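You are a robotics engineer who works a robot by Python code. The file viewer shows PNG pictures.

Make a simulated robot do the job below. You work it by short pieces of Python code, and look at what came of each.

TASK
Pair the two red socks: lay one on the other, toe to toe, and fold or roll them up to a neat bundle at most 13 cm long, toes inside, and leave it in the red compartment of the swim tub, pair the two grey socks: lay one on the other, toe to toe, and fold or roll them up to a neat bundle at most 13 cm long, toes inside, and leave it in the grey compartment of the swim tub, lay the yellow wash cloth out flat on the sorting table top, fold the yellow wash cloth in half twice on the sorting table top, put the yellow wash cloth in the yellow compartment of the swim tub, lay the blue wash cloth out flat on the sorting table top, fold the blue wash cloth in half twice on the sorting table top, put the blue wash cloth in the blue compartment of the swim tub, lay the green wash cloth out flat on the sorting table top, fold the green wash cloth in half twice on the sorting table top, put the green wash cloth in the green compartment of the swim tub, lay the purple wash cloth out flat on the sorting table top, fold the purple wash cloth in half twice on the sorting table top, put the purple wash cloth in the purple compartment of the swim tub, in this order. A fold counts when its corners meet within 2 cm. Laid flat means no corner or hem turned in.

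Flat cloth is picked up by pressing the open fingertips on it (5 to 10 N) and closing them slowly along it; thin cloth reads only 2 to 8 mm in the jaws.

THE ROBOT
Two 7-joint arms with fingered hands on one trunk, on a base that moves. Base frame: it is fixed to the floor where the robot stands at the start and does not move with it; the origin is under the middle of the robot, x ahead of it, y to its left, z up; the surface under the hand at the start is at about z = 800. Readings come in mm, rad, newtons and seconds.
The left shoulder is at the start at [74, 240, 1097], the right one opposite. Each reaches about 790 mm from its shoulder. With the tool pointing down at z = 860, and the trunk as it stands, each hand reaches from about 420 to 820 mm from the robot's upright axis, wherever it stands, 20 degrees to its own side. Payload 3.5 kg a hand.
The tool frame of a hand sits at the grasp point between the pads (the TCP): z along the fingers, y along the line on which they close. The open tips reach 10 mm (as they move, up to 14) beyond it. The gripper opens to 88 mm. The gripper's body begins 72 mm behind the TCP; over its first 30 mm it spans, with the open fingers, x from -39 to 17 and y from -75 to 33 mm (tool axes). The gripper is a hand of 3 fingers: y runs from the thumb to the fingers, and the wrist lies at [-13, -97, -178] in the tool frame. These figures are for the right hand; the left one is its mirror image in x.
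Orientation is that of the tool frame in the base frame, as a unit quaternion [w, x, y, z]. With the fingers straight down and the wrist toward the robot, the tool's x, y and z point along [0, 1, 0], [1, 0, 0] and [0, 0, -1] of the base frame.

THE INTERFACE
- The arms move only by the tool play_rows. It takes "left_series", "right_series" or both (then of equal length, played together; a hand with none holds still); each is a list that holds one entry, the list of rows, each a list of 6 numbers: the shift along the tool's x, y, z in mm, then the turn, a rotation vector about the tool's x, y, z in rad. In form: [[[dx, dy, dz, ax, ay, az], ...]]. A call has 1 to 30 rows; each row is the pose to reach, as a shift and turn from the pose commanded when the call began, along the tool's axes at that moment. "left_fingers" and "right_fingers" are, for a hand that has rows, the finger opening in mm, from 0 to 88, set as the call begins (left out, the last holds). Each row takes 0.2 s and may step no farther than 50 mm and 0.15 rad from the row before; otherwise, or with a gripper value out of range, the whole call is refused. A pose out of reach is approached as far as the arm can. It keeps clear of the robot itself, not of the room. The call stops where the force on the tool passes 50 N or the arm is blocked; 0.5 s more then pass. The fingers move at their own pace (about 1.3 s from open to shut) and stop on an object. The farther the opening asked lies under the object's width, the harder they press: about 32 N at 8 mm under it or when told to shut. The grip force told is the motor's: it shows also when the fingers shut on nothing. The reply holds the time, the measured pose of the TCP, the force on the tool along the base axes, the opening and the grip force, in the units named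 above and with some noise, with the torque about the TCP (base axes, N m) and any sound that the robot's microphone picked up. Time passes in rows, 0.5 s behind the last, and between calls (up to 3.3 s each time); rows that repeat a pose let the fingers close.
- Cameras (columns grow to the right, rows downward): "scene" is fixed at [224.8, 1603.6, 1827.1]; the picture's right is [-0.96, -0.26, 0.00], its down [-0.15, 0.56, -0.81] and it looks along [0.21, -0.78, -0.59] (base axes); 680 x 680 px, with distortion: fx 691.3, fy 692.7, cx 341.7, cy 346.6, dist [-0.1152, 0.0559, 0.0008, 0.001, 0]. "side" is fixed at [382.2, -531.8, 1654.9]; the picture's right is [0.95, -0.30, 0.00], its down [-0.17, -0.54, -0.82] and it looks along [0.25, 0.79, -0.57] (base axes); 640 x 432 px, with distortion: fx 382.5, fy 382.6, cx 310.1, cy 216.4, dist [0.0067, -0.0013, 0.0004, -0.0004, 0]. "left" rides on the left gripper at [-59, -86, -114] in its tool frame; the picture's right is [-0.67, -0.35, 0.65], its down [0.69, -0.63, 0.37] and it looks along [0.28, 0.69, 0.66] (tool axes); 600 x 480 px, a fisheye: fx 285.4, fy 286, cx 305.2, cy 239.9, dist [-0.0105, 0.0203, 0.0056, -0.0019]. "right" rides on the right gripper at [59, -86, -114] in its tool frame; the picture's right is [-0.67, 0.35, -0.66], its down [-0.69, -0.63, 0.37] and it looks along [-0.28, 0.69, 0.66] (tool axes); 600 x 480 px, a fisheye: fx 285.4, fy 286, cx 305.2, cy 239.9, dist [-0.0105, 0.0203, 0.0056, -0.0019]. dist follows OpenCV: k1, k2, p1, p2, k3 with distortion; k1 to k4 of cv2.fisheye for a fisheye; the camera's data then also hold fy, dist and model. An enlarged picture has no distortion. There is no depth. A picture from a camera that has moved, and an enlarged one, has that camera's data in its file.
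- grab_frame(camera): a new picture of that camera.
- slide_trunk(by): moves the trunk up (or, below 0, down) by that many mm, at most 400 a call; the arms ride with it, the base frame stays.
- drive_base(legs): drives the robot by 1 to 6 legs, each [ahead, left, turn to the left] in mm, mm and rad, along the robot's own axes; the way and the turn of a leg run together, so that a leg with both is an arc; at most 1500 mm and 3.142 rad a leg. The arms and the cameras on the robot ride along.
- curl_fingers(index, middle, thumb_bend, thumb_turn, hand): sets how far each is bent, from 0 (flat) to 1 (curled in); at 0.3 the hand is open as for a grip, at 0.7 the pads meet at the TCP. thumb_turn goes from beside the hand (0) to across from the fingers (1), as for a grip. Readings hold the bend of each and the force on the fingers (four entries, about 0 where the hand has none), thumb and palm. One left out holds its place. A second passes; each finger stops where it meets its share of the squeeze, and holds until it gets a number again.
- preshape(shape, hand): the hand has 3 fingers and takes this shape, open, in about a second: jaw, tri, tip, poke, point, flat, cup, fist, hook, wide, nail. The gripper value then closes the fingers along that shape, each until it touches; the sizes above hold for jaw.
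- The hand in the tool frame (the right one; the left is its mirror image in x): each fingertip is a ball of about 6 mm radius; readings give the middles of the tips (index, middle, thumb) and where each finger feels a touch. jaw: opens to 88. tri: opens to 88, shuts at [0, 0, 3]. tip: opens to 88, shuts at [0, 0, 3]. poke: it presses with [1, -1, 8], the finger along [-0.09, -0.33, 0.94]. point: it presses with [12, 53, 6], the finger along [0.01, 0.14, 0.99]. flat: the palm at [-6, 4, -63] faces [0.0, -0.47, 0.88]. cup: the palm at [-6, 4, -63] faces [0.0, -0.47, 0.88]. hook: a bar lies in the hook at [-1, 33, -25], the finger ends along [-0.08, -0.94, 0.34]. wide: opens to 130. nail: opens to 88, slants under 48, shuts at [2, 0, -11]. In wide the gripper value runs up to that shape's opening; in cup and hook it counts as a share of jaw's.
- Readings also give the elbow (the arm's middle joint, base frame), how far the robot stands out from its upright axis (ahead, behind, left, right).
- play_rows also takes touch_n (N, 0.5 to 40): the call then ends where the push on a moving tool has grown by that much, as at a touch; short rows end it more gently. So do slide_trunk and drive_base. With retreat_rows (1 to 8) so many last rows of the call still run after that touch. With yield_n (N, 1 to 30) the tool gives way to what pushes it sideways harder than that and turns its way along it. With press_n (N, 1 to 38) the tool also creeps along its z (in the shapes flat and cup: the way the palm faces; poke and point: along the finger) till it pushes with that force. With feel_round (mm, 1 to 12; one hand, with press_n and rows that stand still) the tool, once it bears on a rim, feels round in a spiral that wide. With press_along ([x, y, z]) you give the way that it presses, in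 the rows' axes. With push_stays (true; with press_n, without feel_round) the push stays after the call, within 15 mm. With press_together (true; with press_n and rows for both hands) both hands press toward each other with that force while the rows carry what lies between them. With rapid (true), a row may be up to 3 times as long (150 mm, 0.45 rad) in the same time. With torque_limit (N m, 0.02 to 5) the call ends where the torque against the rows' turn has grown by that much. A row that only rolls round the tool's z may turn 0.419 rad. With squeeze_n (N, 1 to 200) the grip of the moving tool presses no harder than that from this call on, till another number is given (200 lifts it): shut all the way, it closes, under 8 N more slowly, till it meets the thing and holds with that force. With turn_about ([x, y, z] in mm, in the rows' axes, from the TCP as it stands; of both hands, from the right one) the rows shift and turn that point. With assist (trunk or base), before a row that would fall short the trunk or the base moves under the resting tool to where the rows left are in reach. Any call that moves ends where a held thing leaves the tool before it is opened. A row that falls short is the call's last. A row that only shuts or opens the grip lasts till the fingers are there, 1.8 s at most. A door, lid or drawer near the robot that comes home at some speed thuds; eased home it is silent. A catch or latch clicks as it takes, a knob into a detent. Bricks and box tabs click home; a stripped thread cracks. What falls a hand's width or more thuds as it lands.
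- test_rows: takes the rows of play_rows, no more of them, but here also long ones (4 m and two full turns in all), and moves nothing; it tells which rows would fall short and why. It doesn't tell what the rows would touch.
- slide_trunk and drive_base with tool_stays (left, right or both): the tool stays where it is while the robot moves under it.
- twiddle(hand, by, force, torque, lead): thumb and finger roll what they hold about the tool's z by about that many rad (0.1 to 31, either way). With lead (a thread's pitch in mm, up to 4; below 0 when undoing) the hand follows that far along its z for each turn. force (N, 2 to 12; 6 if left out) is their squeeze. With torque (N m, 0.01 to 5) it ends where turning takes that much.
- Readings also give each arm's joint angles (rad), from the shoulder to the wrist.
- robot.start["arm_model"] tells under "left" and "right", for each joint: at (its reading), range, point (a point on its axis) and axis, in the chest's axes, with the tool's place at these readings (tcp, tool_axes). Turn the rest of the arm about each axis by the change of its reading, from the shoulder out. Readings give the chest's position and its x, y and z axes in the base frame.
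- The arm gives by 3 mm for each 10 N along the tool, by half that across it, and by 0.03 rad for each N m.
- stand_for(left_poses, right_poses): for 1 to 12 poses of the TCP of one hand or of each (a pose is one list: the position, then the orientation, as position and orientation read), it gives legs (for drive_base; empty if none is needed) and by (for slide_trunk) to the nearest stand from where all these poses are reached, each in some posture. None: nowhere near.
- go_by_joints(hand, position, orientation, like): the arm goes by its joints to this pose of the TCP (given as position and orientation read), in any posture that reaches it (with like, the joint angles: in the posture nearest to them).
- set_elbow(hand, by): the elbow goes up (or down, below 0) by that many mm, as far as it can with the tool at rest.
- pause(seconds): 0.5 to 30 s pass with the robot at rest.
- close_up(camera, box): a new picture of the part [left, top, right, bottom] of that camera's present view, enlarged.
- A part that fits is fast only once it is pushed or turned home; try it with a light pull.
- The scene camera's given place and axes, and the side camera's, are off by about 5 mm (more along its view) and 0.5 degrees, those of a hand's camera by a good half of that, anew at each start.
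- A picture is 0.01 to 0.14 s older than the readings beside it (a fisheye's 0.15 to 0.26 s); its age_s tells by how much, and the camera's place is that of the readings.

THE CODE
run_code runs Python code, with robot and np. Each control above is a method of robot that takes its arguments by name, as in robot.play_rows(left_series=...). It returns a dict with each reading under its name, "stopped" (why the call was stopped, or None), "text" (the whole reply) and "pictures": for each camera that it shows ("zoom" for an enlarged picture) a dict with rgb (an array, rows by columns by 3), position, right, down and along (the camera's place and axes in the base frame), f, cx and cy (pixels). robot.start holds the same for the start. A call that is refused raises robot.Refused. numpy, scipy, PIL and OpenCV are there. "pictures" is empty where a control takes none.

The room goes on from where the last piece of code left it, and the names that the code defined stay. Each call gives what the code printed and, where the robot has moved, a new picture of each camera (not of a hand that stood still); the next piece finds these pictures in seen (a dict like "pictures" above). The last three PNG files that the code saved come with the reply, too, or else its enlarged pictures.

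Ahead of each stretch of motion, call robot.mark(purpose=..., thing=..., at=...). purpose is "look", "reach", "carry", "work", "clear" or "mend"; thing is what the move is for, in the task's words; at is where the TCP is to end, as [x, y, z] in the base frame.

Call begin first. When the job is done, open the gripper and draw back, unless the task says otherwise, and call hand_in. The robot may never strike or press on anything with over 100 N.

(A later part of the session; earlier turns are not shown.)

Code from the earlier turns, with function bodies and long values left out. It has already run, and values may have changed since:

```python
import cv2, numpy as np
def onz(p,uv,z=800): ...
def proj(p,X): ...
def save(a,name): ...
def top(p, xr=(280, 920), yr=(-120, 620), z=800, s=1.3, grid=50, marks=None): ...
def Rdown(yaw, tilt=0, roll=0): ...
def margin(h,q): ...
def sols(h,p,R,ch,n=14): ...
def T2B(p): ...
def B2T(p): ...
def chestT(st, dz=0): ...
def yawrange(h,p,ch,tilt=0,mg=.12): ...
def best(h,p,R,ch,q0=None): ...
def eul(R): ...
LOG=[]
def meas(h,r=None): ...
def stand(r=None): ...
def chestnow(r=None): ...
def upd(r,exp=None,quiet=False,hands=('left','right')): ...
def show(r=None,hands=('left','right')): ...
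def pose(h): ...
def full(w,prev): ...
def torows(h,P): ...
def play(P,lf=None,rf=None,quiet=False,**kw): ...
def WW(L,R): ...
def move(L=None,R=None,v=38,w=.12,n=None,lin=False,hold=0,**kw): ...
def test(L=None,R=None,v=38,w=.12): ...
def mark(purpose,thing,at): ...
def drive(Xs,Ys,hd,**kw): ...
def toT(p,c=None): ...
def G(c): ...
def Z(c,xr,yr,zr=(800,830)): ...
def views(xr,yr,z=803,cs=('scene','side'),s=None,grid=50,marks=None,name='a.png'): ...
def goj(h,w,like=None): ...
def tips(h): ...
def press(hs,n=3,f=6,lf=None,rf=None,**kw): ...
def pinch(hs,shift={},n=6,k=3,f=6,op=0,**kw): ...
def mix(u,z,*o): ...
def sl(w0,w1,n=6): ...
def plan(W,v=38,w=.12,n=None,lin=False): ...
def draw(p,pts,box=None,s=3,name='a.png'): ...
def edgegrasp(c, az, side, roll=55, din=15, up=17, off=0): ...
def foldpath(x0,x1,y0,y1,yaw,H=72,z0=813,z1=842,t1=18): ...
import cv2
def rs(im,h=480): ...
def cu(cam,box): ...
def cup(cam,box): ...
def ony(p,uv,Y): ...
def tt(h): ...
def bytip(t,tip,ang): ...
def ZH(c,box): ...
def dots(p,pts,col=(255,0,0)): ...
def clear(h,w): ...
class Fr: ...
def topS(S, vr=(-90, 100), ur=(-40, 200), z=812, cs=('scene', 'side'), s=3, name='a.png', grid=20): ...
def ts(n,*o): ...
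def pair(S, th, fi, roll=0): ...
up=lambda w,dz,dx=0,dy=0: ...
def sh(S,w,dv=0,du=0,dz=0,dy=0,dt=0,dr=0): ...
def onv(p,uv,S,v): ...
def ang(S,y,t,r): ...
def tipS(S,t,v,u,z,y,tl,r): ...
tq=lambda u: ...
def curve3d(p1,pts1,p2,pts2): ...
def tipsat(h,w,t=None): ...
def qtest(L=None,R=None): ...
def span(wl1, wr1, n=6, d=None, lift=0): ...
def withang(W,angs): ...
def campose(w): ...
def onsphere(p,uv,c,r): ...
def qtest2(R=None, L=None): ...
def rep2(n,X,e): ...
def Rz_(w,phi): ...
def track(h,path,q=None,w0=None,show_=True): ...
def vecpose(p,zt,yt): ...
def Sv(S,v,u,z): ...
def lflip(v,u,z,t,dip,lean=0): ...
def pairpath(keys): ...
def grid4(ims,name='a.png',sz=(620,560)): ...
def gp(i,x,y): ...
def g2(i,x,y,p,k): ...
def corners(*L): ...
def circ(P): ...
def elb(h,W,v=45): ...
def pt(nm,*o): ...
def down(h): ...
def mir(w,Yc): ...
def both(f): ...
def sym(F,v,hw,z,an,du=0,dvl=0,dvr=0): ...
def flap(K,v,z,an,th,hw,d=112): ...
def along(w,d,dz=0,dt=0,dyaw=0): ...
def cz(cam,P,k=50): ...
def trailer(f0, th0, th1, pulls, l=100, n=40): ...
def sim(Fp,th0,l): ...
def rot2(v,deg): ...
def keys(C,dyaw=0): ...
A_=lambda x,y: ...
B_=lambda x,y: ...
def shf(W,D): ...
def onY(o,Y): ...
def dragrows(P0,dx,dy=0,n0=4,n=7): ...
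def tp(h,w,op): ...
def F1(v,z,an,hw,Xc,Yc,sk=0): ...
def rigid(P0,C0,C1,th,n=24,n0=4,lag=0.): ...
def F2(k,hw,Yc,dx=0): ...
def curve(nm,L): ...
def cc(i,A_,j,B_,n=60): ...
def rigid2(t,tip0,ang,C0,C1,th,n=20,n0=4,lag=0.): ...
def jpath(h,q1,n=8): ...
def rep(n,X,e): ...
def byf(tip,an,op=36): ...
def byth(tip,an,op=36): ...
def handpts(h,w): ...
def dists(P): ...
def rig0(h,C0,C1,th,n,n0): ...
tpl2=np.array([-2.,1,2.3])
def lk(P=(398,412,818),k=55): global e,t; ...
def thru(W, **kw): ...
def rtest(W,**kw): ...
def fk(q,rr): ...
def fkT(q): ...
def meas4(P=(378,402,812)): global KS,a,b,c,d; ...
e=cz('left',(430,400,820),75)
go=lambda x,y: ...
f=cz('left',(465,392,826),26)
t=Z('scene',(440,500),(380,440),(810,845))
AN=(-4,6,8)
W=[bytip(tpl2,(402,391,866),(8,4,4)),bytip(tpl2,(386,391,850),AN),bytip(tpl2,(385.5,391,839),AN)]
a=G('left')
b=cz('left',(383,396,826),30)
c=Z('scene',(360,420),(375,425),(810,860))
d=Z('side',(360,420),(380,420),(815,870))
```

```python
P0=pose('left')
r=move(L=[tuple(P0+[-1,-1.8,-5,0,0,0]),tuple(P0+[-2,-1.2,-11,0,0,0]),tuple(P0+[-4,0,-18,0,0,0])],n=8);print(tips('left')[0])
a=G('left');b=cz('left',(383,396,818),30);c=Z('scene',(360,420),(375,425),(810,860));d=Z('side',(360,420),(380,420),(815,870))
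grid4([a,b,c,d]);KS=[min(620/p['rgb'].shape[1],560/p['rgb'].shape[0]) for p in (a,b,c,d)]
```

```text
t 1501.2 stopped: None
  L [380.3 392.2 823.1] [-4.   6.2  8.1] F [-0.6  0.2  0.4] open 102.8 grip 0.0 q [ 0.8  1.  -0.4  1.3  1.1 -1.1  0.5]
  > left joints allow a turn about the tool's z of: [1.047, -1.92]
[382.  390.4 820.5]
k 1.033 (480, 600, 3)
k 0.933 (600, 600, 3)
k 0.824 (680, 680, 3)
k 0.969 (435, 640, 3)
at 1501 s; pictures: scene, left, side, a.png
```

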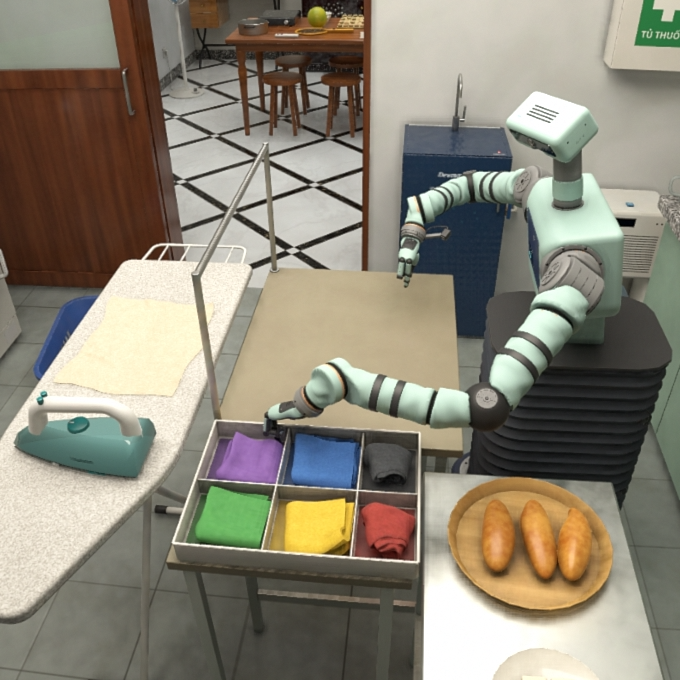

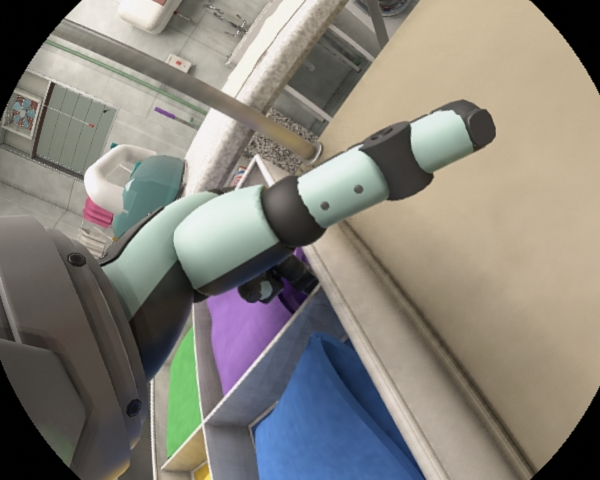

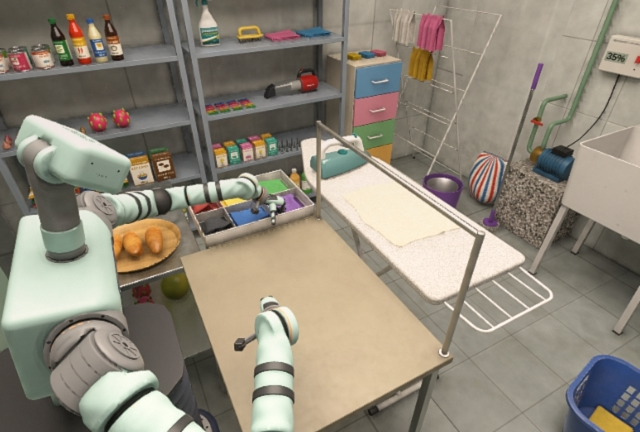

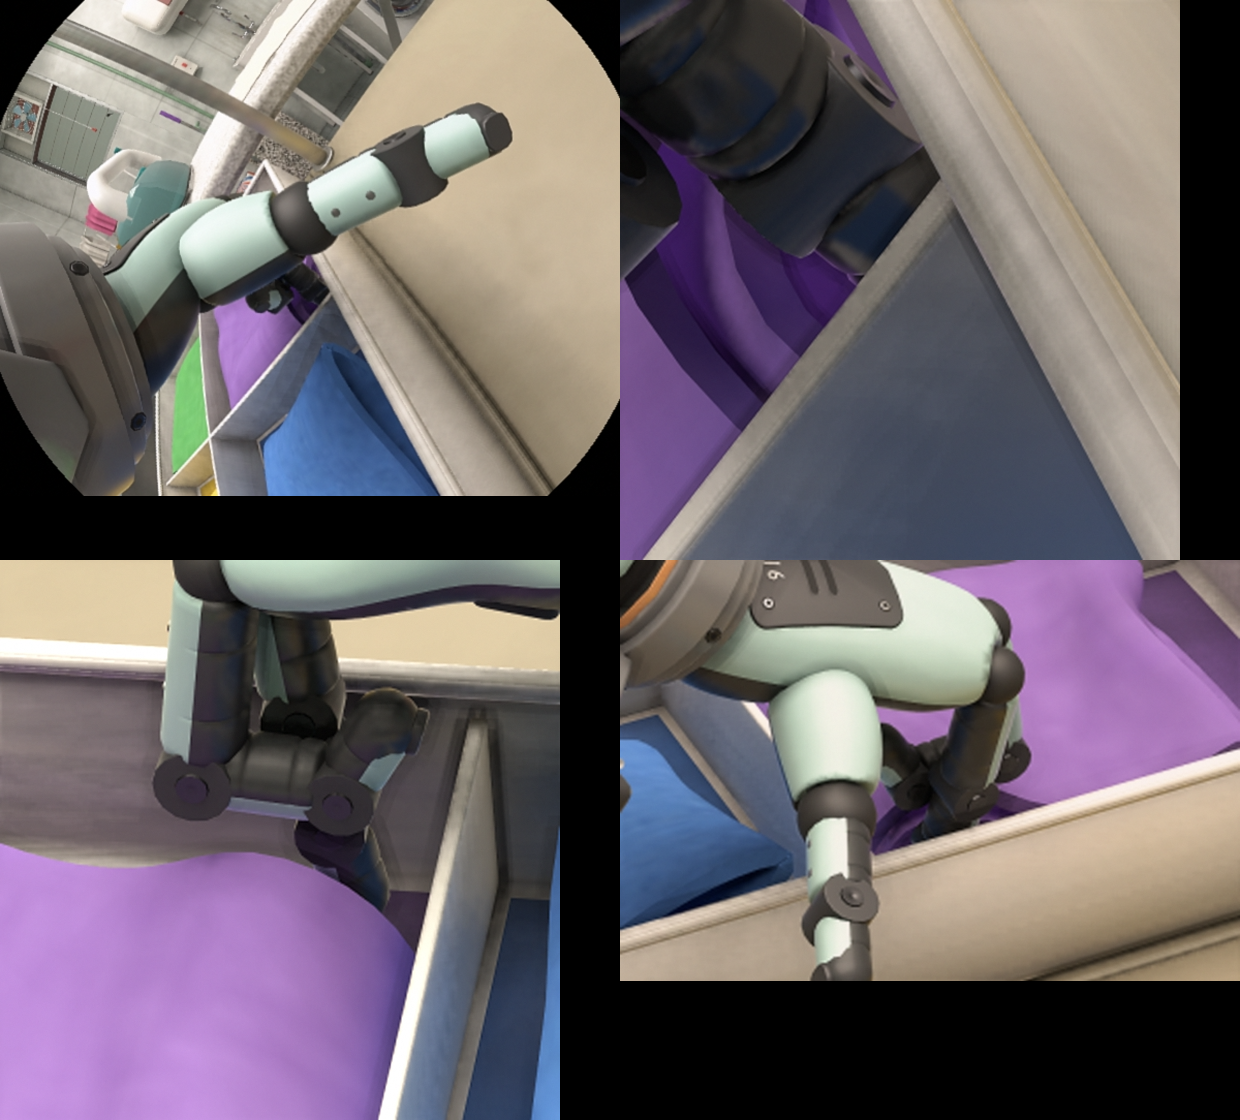

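```python
P0=pose('left')
r=play({'left':dragrows(P0,-7,1,5,5)},press_n=2,press_along=down('left'));print(tips('left')[0])
P1=pose('left')
mark('clear','purple wash cloth',bytip(tpl2,(440,392,874),(24,2,0)))
W=[tuple(P1+[1,-2,8,0,0,0]),tuple(P1+[4,-3,22,0,0,0]),bytip(tpl2,(392,390,858),(4,5,4)),bytip(tpl2,(440,392,874),(24,2,0))]
r=thru(W,v=12,w=.09);print(tips('left')[0])
meas4((382,400,815))
```

```text
t 1503.5 stopped: None
  L [373.4 393.7 816.7] [-4.   6.3  8.2] F [0.5 0.1 1.2] open 102.7 grip 0.1 q [ 0.7  1.  -0.4  1.3  1.  -1.1  0.5]
  > left joints allow a turn about the tool's z of: [1.222, -2.094]
[375.1 392.  814.1]
t 1504.7 stopped: stopped in row 4 (left hand): the held thing left the tool; the commanded pose is now the measured one
  L [375.2 390.5 832.6] [-4.   6.2  8.2] F [-0.8  0.7 -0.7] open 102.7 grip 0.1 q [ 0.8  1.  -0.4  1.4  1.1 -1.1  0.6]
  > left joints allow a turn about the tool's z of: [1.222, -2.094] | stopped in row 4 (left hand): the held thing left the tool; the commanded pose is now the measured one
t 1506.7 stopped: None
  L [438.6 391.7 875.2] [24.   2.   0.2] F [-0.6 -0.3  0.2] open 102.7 grip 0.1 q [ 1.1  0.8 -0.4  1.   1.  -1.4  1. ]
  > left joints allow a turn about the tool's z of: [0.873, -0.873]
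[440.8 390.6 872.7]
k 1.033 (480, 600, 3)
k 0.933 (600, 600, 3)
k 0.824 (680, 680, 3)
k 0.824 (680, 680, 3)
at 1507 s; pictures: scene, left, side, a.png
```

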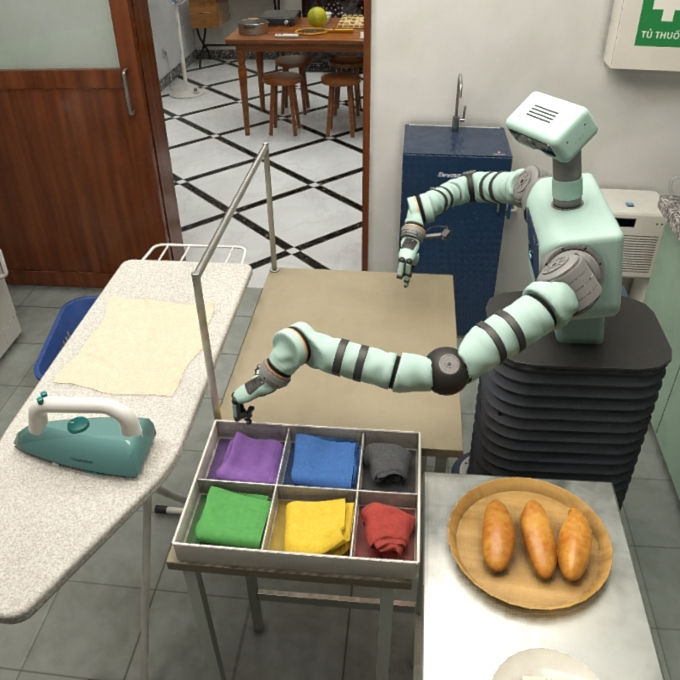

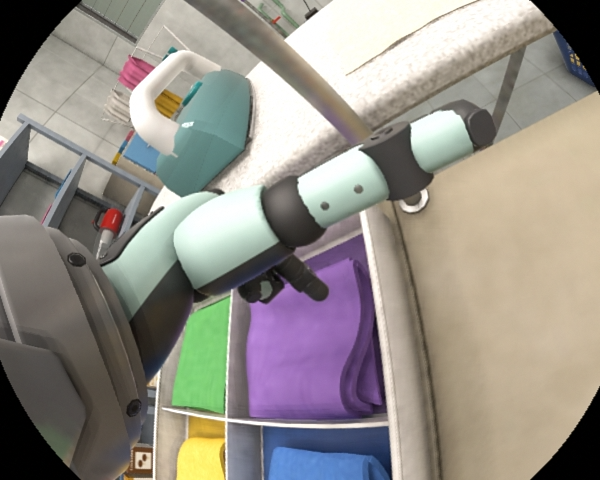

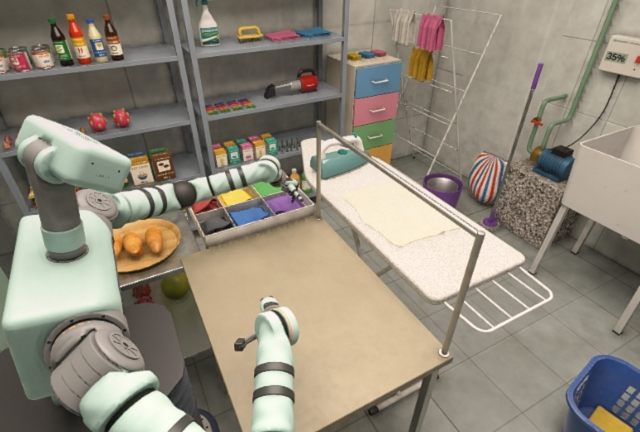

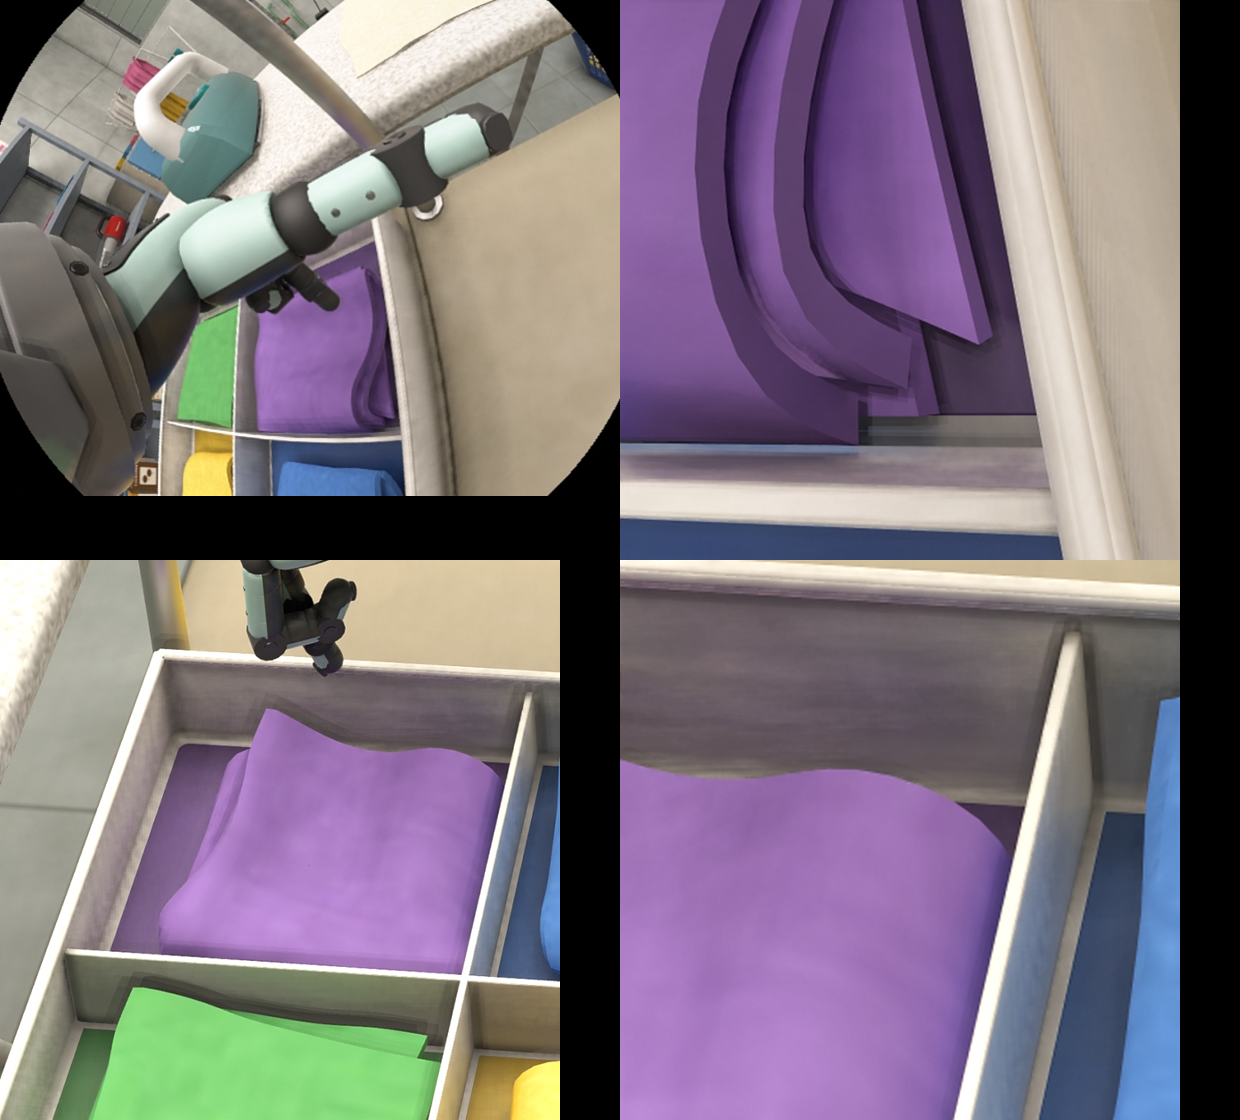

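```python
b_old=b;obs={'T2':gp(1,978,344),'T2b':gp(1,992,335),'T3':gp(1,908,388),'T4':gp(1,858,443),'T4b':gp(1,859,402),'T1':gp(1,919,415),'T1b':gp(1,940,412)}
for z in (808,811,814): print('T2',onz(*obs['T2'],z).round(1))
print('T1',onz(*obs['T1'],807.5).round(1),onz(*obs['T1b'],803).round(1),'T3',onz(*obs['T3'],812).round(1),'T4',onz(*obs['T4'],815).round(1),onz(*obs['T4b'],814).round(1))
```

```text
T2 [374.5 394.7 808. ]
T2 [374.6 393.1 811. ]
T2 [374.7 391.5 814. ]
T1 [368.6 402.6 807.5] [368.6 402.7 803. ] T3 [371.1 400.8 812. ] T4 [366.8 405.4 815. ] [370.  405.3 814. ]
at 1507 s; pictures: none, as the robot has not moved
```

```python
t=Z('scene',(50,530),(360,700),(800,850));save(cv2.resize(t['rgb'],None,fx=1.6,fy=1.6,interpolation=cv2.INTER_CUBIC),'a.png')
g1=Z('scene',(358,410),(525,580),(803,835));g2=Z('scene',(205,270),(525,690),(803,835));g3=Z('scene',(205,290),(368,430),(803,835));g4=Z('side',(358,520),(530,690),(803,845))
a,b,c,d=g1,g2,g3,g4;grid4([a,b,c,d],'b.png');KS=[min(620/p['rgb'].shape[1],560/p['rgb'].shape[0]) for p in (a,b,c,d)]
```

```text
k 0.824 (680, 680, 3)
k 0.824 (680, 680, 3)
k 0.824 (680, 680, 3)
k 0.969 (435, 640, 3)
at 1507 s; pictures: a.png, b.png
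```

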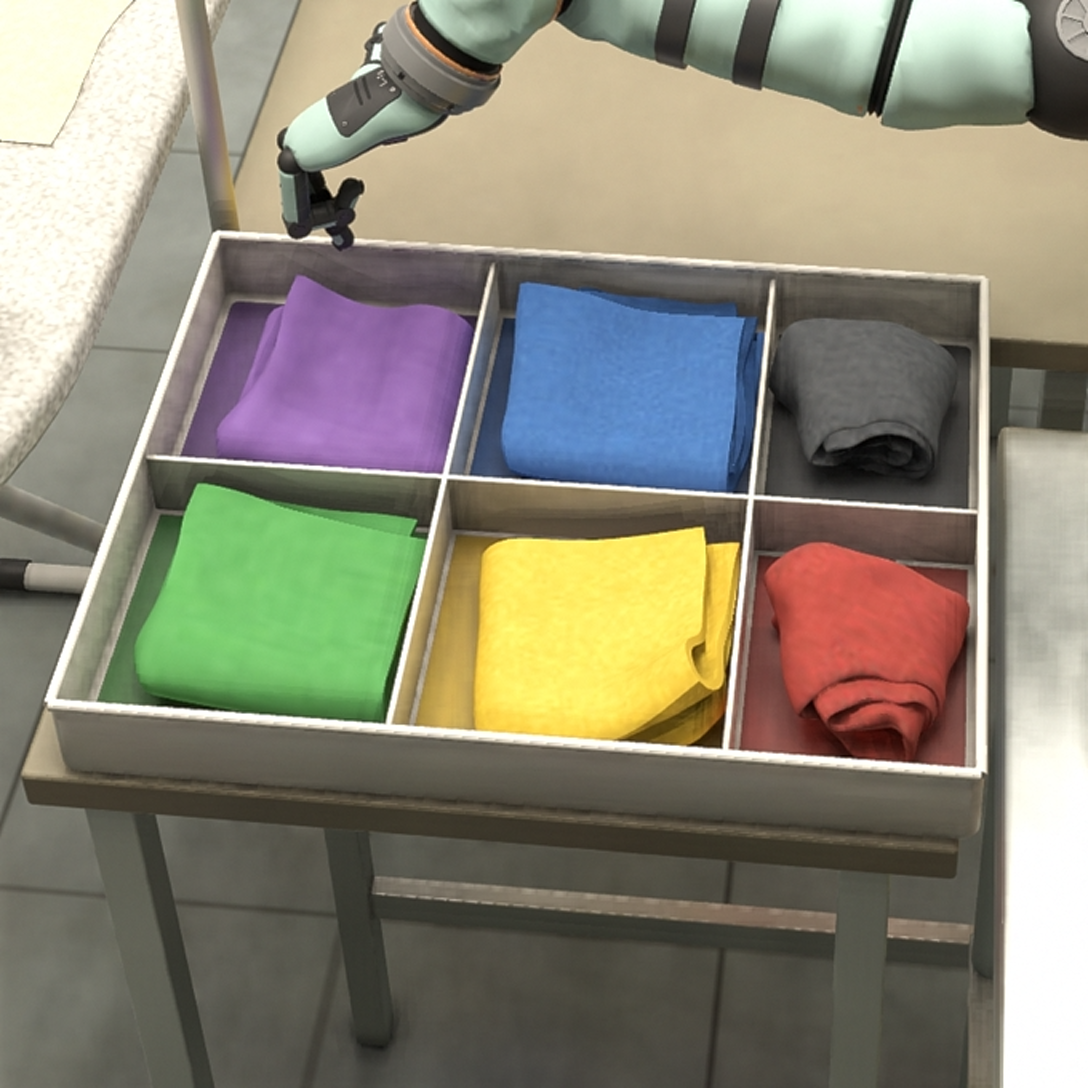

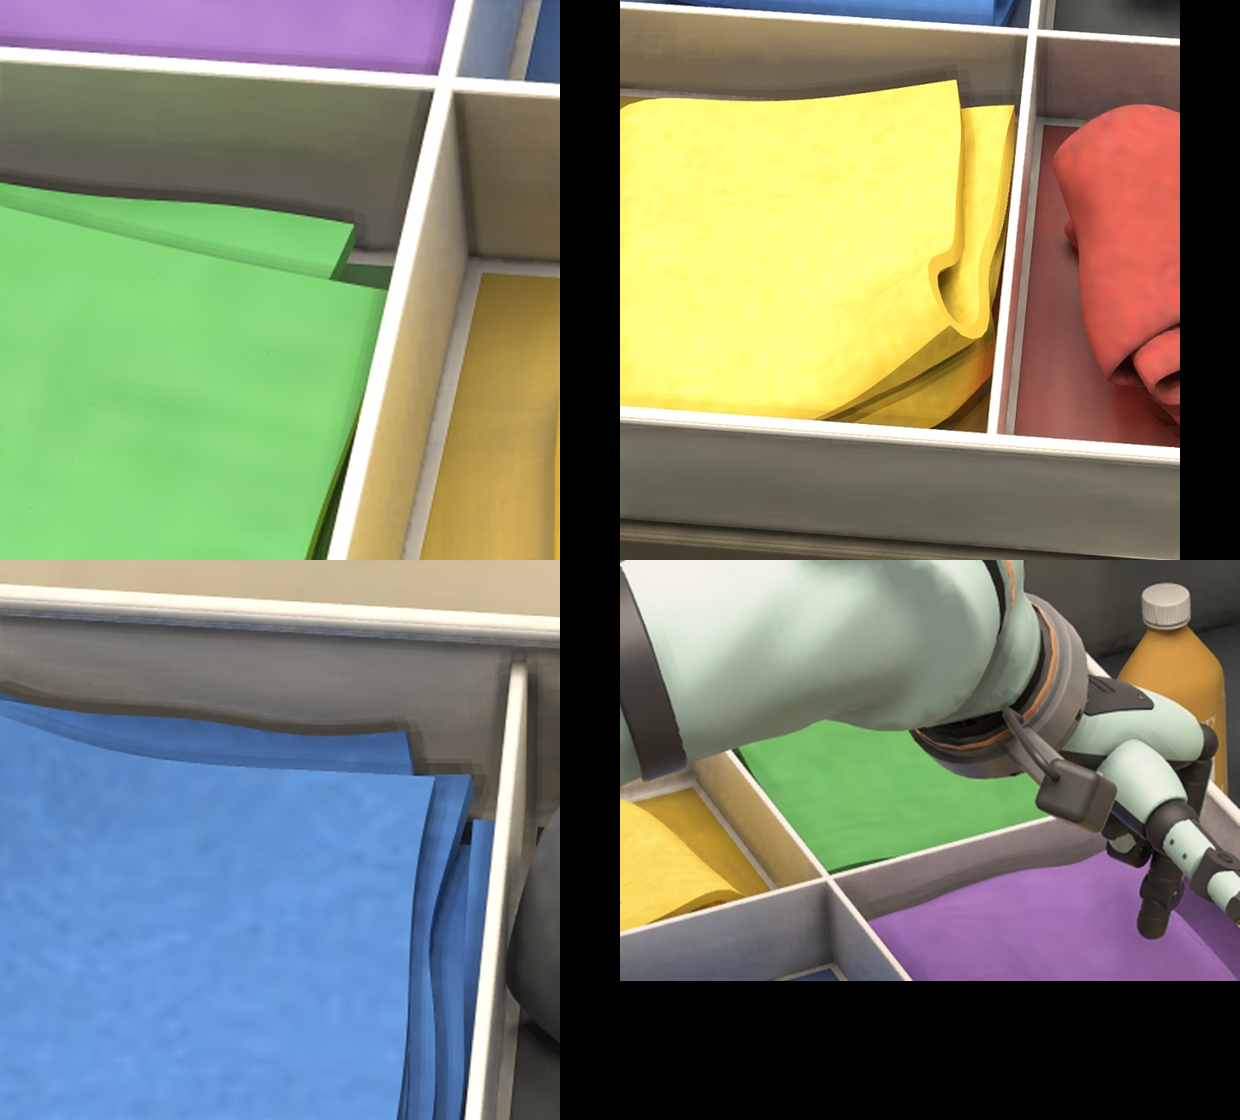

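```python
for z1,z2 in [(822,818),(825,821),(822,821),(828,822)]:
    A=onz(*gp(0,388,290),z1);B=onz(*gp(0,353,224),z2);print(A.round(1),B.round(1),np.linalg.norm((A-B)[:2]).round(1))
print('blue',onz(*gp(2,435,776),826).round(),onz(*gp(2,470,775),822).round(),onz(*gp(2,407,731),820).round(),onz(*gp(2,490,822),808).round())
s=G('left');u=proj(s,[(370,556,824),(376,540,820)]);print(u)
e=cz('left',(380,555,825),25);save(np.clip((e['rgb']/255.)**.7*255,0,255).astype(np.uint8),'c.png')
```

```text
[368.  555.2 822. ] [376.7 539.3 818. ] 18.1
[367.4 557.8 825. ] [376.  541.9 821. ] 18.1
[368.  555.2 822. ] [376.  541.9 821. ] 15.5
[366.7 560.3 828. ] [375.8 542.8 822. ] 19.7
blue [222. 387. 826.] [216. 382. 822.] [229. 369. 820.] [212. 379. 808.]
[[222.5 409.5]
 [235.1 404.8]]
at 1507 s; pictures: c.png
```

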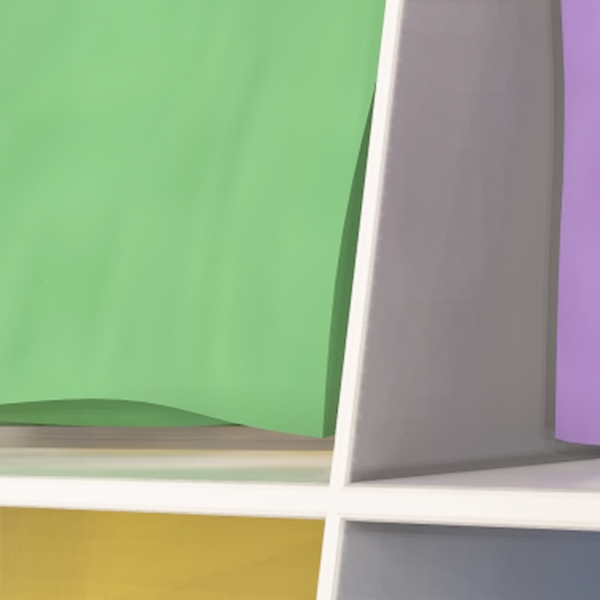

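```python
gT1=(e,(323,437));gS=a
pt('gT1',gT1,gp(0,388,290));pt('gT1 b',gT1,gp(0,393,291))
AN=(8,10,0)
W=[bytip(tpl2,(425,460,885),(16,6,0)),bytip(tpl2,(404,545,876),AN)]
print(rtest(W+[bytip(tpl2,(384,541,840),AN),bytip(tpl2,(384,541,815),AN),bytip(tpl2,(374,546,815),AN)]),clear('left',W[-1]))
print([ (l['time_s'],B2T(l['left_position']).round().tolist()) for l in LOG if 'left_position' in l and 525<B2T(l['left_position'])[1]<690 and B2T(l['left_position'])[0]>360 and l['left_position'][2]<835])
```

```text
gT1 [367. 555. 822.] [1.2, 1.2]
gT1 b [366. 556. 822.] [0.8, 0.8]
every row is in reach ('body low', array([311.4, 573.4, 936. ]), 'wrist', array([ 275.3,  542.1, 1036.5]), 'cam', array([307.1, 473.8, 975.4]))
[(1184.7, [453.0, 583.0, 834.0]), (1191.5, [432.0, 546.0, 828.0]), (1192.6, [433.0, 550.0, 825.0]), (1195.5, [409.0, 547.0, 819.0]), (1199.0, [390.0, 597.0, 828.0]), (1202.1, [390.0, 570.0, 827.0]), (1204.4, [391.0, 558.0, 827.0]), (1208.1, [418.0, 543.0, 829.0]), (1210.9, [399.0, 544.0, 823.0]), (1214.9, [418.0, 541.0, 827.0]), (1217.8, [403.0, 542.0, 820.0]), (1226.2, [503.0, 546.0, 824.0]), (1230.6, [402.0, 545.0, 829.0]), (1233.3, [388.0, 546.0, 826.0])]
at 1507 s; pictures: scene, side
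```

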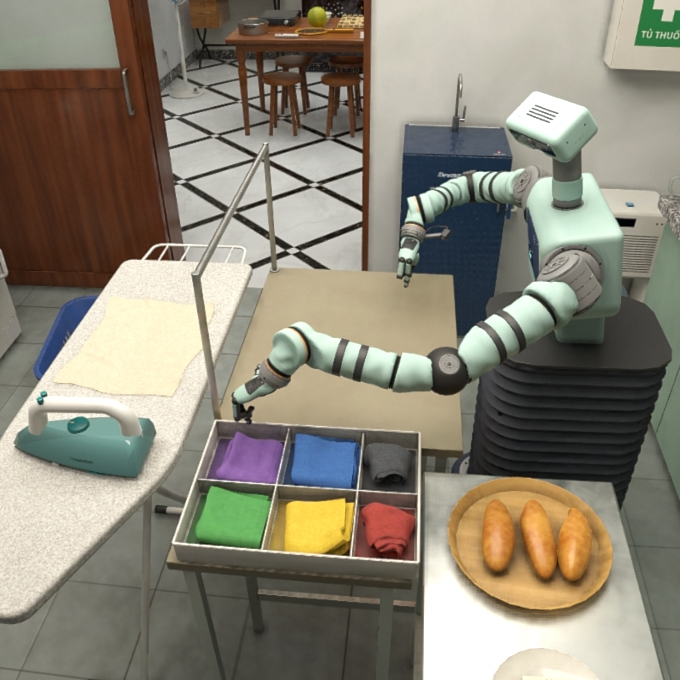

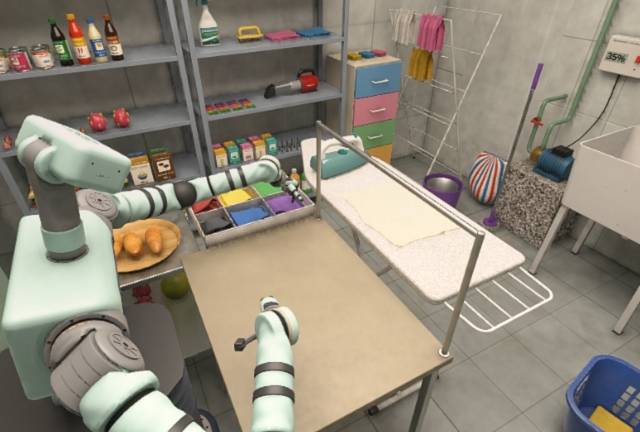

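```python
print(stand())
W=[bytip(tpl2,(350,400,900),(18,2,0)),bytip(tpl2,(280,405,890),(12,0,0))]
print(rtest(W,v=25))
try: print(elb('left',W))
except Exception as ex: print(ex)
```

```text
[-266.3  -15.3    0.1]
every row is in reach
unsupported operand type(s) for -: 'str' and 'float'
at 1507 s; pictures: scene, side
```

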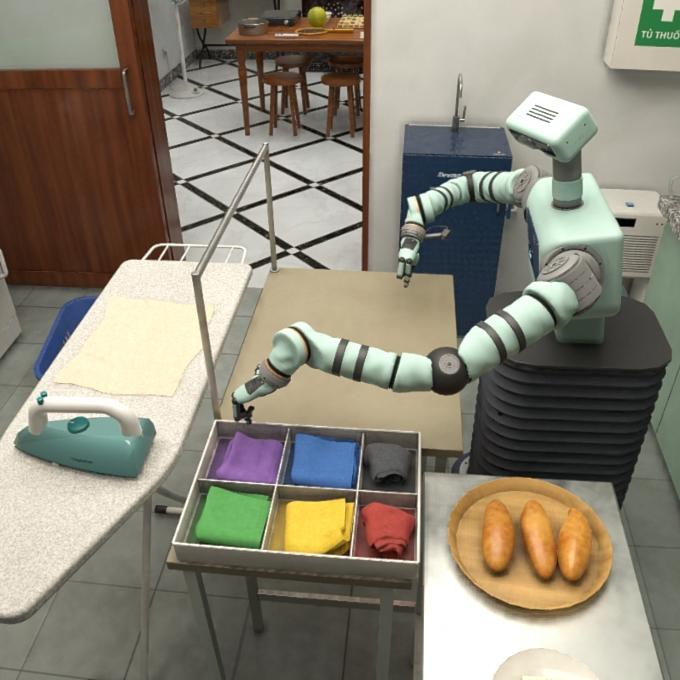

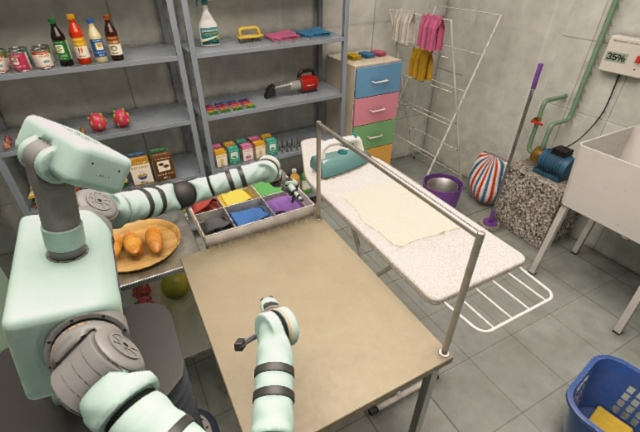

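```python
for l in LOG:
    if 'left_position' in l and 'left_elbow' in l and 'robot x, y, heading' in l:
        p=B2T(l['left_position'])
        if 200<p[0]<340 and 330<p[1]<600 and p[2]>860: print(l['time_s'],p.round(),B2T(l['left_elbow']).round(),stand(l).round())
```

```text
185.9 [231. 496. 915.] [-119.  639. 1156.] [-294.  116.   -0.]
372.2 [235. 500. 945.] [-119.  632. 1025.] [-294.  116.   -0.]
373.4 [235. 500. 945.] [-119.  632. 1025.] [-294.  116.   -0.]
374.7 [234. 500. 945.] [-119.  632. 1025.] [-294.  116.   -0.]
376.8 [234. 500. 945.] [-119.  632. 1025.] [-294.  116.   -0.]
379.3 [235. 500. 945.] [-119.  632. 1025.] [-294.  116.   -0.]
380.7 [235. 500. 945.] [-119.  632. 1025.] [-294.  116.   -0.]
381.7 [235. 500. 945.] [-119.  632. 1025.] [-294.  116.   -0.]
383.0 [234. 500. 945.] [-117.  633. 1026.] [-294.  116.   -0.]
385.1 [232. 502. 946.] [-117.  633. 1026.] [-294.  116.   -0.]
387.4 [233. 502. 946.] [-117.  629. 1028.] [-294.  116.   -0.]
389.1 [234. 501. 945.] [-117.  629. 1028.] [-294.  116.   -0.]
392.2 [234. 501. 945.] [-117.  629. 1028.] [-294.  116.   -0.]
393.8 [234. 501. 945.] [-117.  629. 1028.] [-294.  116.   -0.]
396.3 [234. 501. 945.] [-117.  629. 1028.] [-294.  116.   -0.]
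397.7 [234. 501. 945.] [-117.  629. 1028.] [-294.  116.   -0.]
399.3 [234. 501. 945.] [-117.  629. 1028.] [-294.  116.   -0.]
400.4 [234. 501. 945.] [-117.  629. 1028.] [-294.  116.   -0.]
402.7 [234. 501. 945.] [-116.  631. 1026.] [-294.  116.   -0.]
427.8 [216. 384. 954.] [-103.  629. 1047.] [-294.  116.   -0.]
428.9 [215. 384. 953.] [-102.  631. 1048.] [-294.  116.   -0.]
430.1 [215. 384. 953.] [-102.  631. 1048.] [-294.  116.   -0.]
431.7 [215. 384. 953.] [-102.  630. 1052.] [-294.  116.   -0.]
433.2 [215. 384. 953.] [-102.  630. 1052.] [-294.  116.   -0.]
437.5 [215. 383. 953.] [-101.  630. 1048.] [-294.  116.   -0.]
446.2 [215. 384. 953.] [ -98.  631. 1051.] [-294.  116.   -0.]
758.9 [256. 433. 998.] [-140.  563. 1041.] [-294.  116.   -0.]
770.5 [253. 520. 950.] [-148.  627. 1153.] [-294.  116.   -0.]
960.3 [322. 460. 993.] [-135.  518. 1093.] [-333.    3.    0.]
963.3 [289. 437. 899.] [-147.  527. 1100.] [-333.    3.    0.]
969.6 [236. 403. 948.] [-160.  521. 1169.] [-333.    3.    0.]
977.4 [245. 451. 934.] [-153.  521. 1166.] [-333.    3.    0.]
1418.0 [299. 342. 964.] [-185.  383. 1012.] [-385. -116.   -0.]
1419.2 [306. 352. 989.] [-180.  392. 1051.] [-385. -116.   -0.]
at 1507 s; pictures: none, as the robot has not moved
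```

```python
mark('clear','purple wash cloth',bytip(tpl2,(300,445,905),(10,-2,0)))
r=move(L=[bytip(tpl2,(400,405,895),(20,1,0)),bytip(tpl2,(300,445,905),(10,-2,0))],v=30,w=.1);print(B2T(r['left_elbow']).round())
a=G('left');b=cz('left',(222,382,818),26);c=cz('left',(220,538,820),26);d=cz('left',(378,400,812),26)
grid4([a,b,c,d]);KS=[min(620/p['rgb'].shape[1],560/p['rgb'].shape[0]) for p in (a,b,c,d)]
sb=Z('scene',(205,250),(368,400),(803,830));sy=Z('scene',(205,250),(525,560),(803,835));grid4([sb,sy],'b.png')
```

```text
t 1508.6 stopped: None
  L [295.9 447.2 909.7] [10.2 -1.8 -0.2] F [-0.8  0.1  0.4] open 102.7 grip 0.0 q [ 0.6  1.2 -0.2  1.6  1.4 -1.5  0.9]
  > left joints allow a turn about the tool's z of: [1.571, -1.571]
[ -75.  485. 1032.]
k 1.033 (480, 600, 3)
k 0.933 (600, 600, 3)
k 0.933 (600, 600, 3)
k 0.933 (600, 600, 3)
k 0.824 (680, 680, 3)
k 0.824 (680, 680, 3)
at 1509 s; pictures: scene, left, side, a.png, b.png
```

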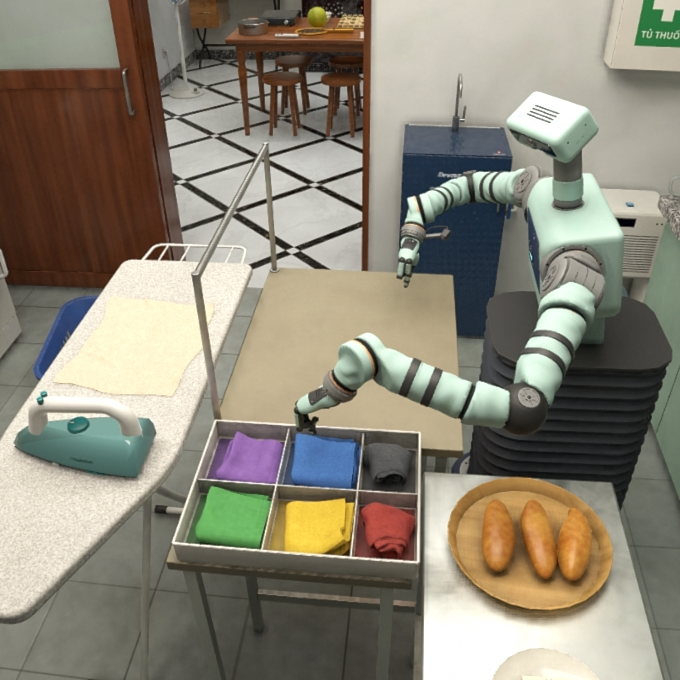

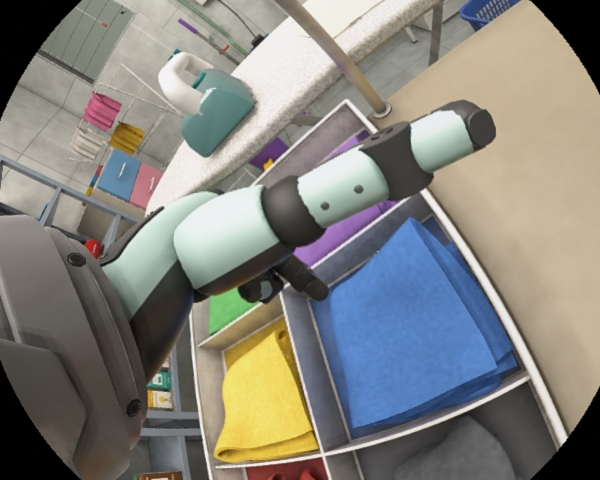

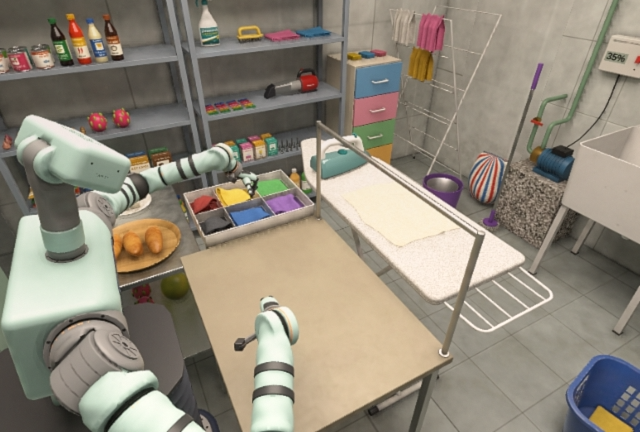

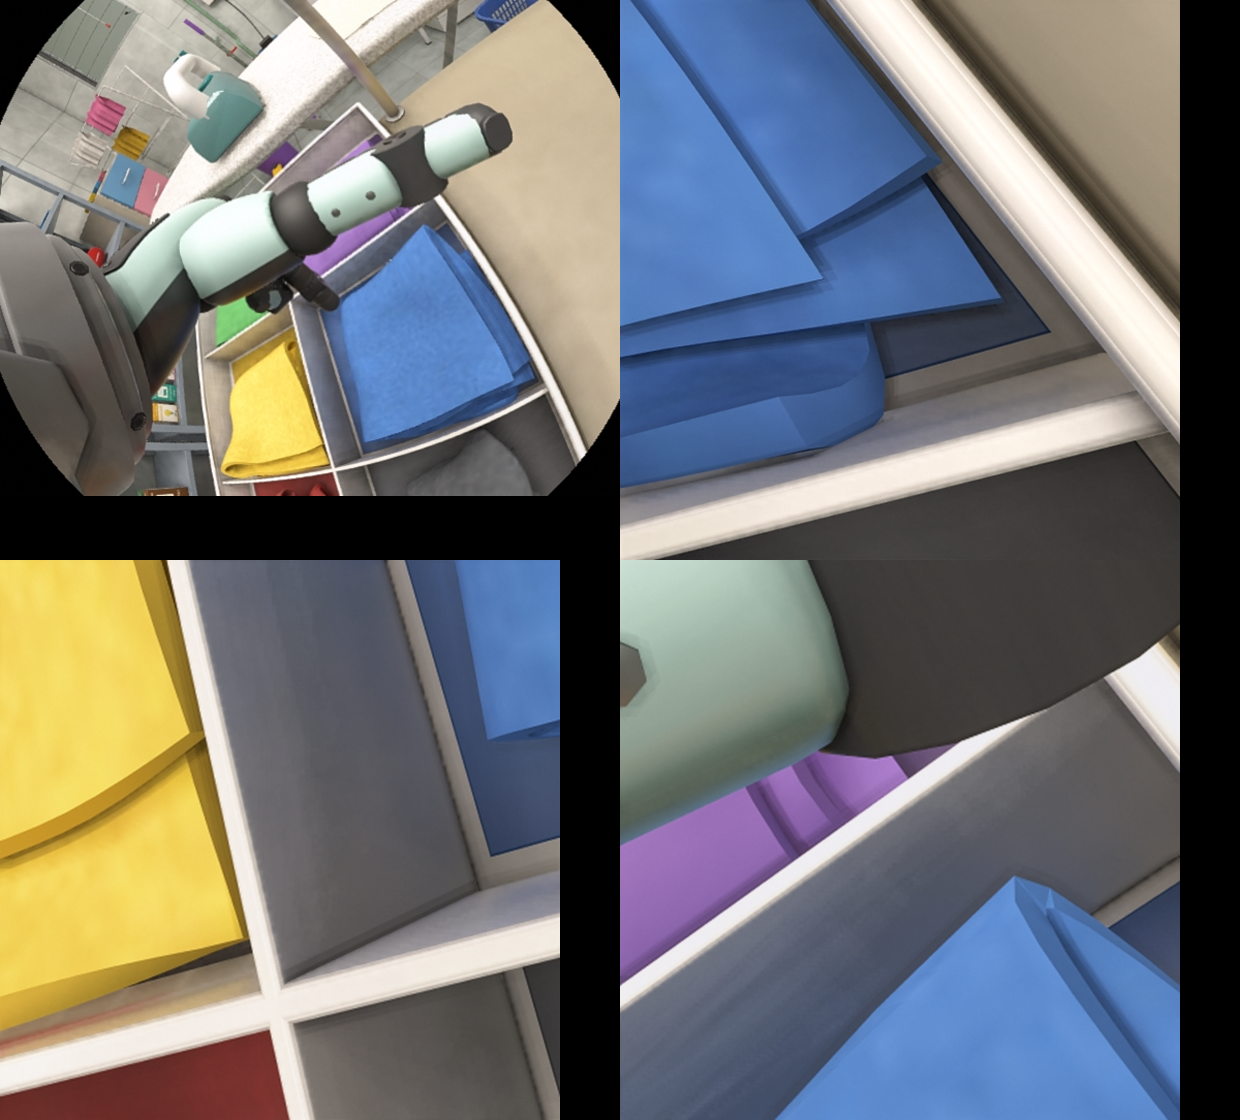

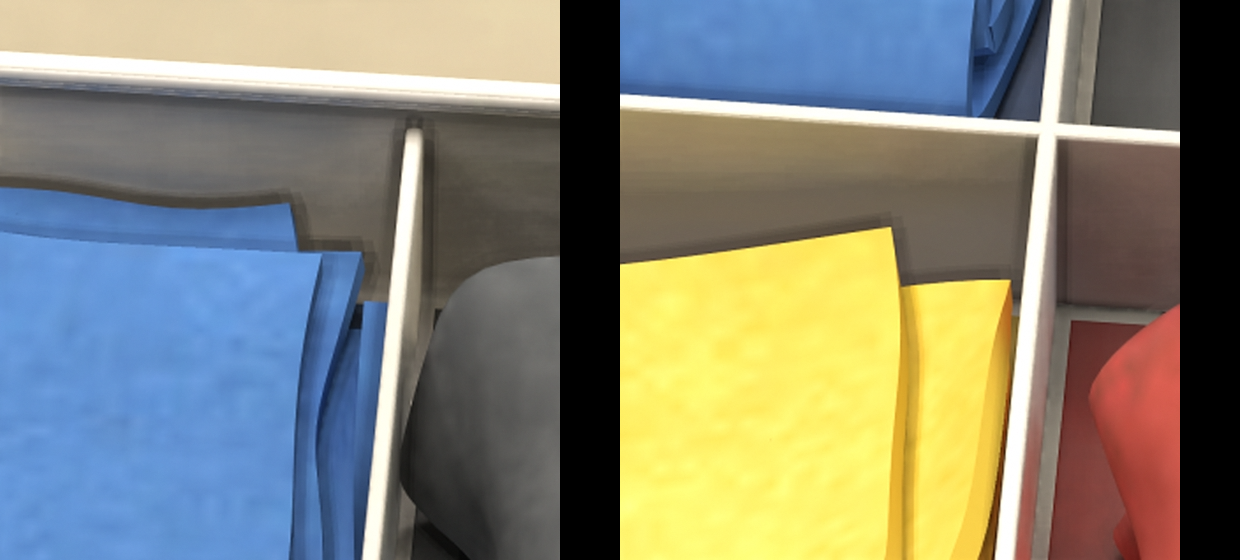

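```python
k_=560/680
sB=lambda x,y:(sb,(x/k_,y/k_));sY=lambda x,y:(sy,((x-620)/k_,y/k_))
B1=pt('B1',gp(1,822,279),sB(321,254));B2=pt('B2',gp(1,928,158),sB(290,204));B3=pt('B3',gp(1,1000,299),sB(362,252));B4=pt('B4',gp(1,778,397),sB(365,301))
dists([B1,B2,B3,B4])
Y1=pt('Y1',gp(2,190,731),sY(891,227));Y2=pt('Y2',gp(2,234,936),sY(1010,280));print(np.linalg.norm((Y1-Y2)[:2]),np.linalg.norm(Y1-Y2))
```

```text
B1 [222. 387. 826.] [0.3, 0.3]
B2 [228. 372. 823.] [0.2, 0.2]
B3 [216. 375. 815.] [0.2, 0.2]
B4 [214. 396. 825.] [0.2, 0.2]
{'12': (16, 16), '13': (17, 13), '14': (13, 13), '23': (15, 13), '24': (29, 29), '34': (24, 22)}
Y1 [230. 540. 829.] [0.1, 0.1]
Y2 [212. 544. 824.] [0.0, 0.0]
19.029271433913035 19.700803388150923
at 1509 s; pictures: none, as the robot has not moved
```

```python
e=cz('left',(216,390,815),17);f=cz('left',(235,420,815),70)
gm=lambda p,g=.65:np.clip((p['rgb']/255.)**g*255,0,255).astype(np.uint8)
s2=Z('side',(205,260),(380,430),(810,840));s3=Z('scene',(208,225),(380,410),(803,830))
grid4([gm(e),gm(f),gm(s3),gm(s2)],'b.png')
save(top(G('left'),(200,370),(360,535),820,5,20),'c.png')
```

```text
k 0.933 (600, 600, 3)
k 0.933 (600, 600, 3)
k 0.824 (680, 680, 3)
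k 0.969 (435, 640, 3)
at 1509 s; pictures: b.png, c.png
```

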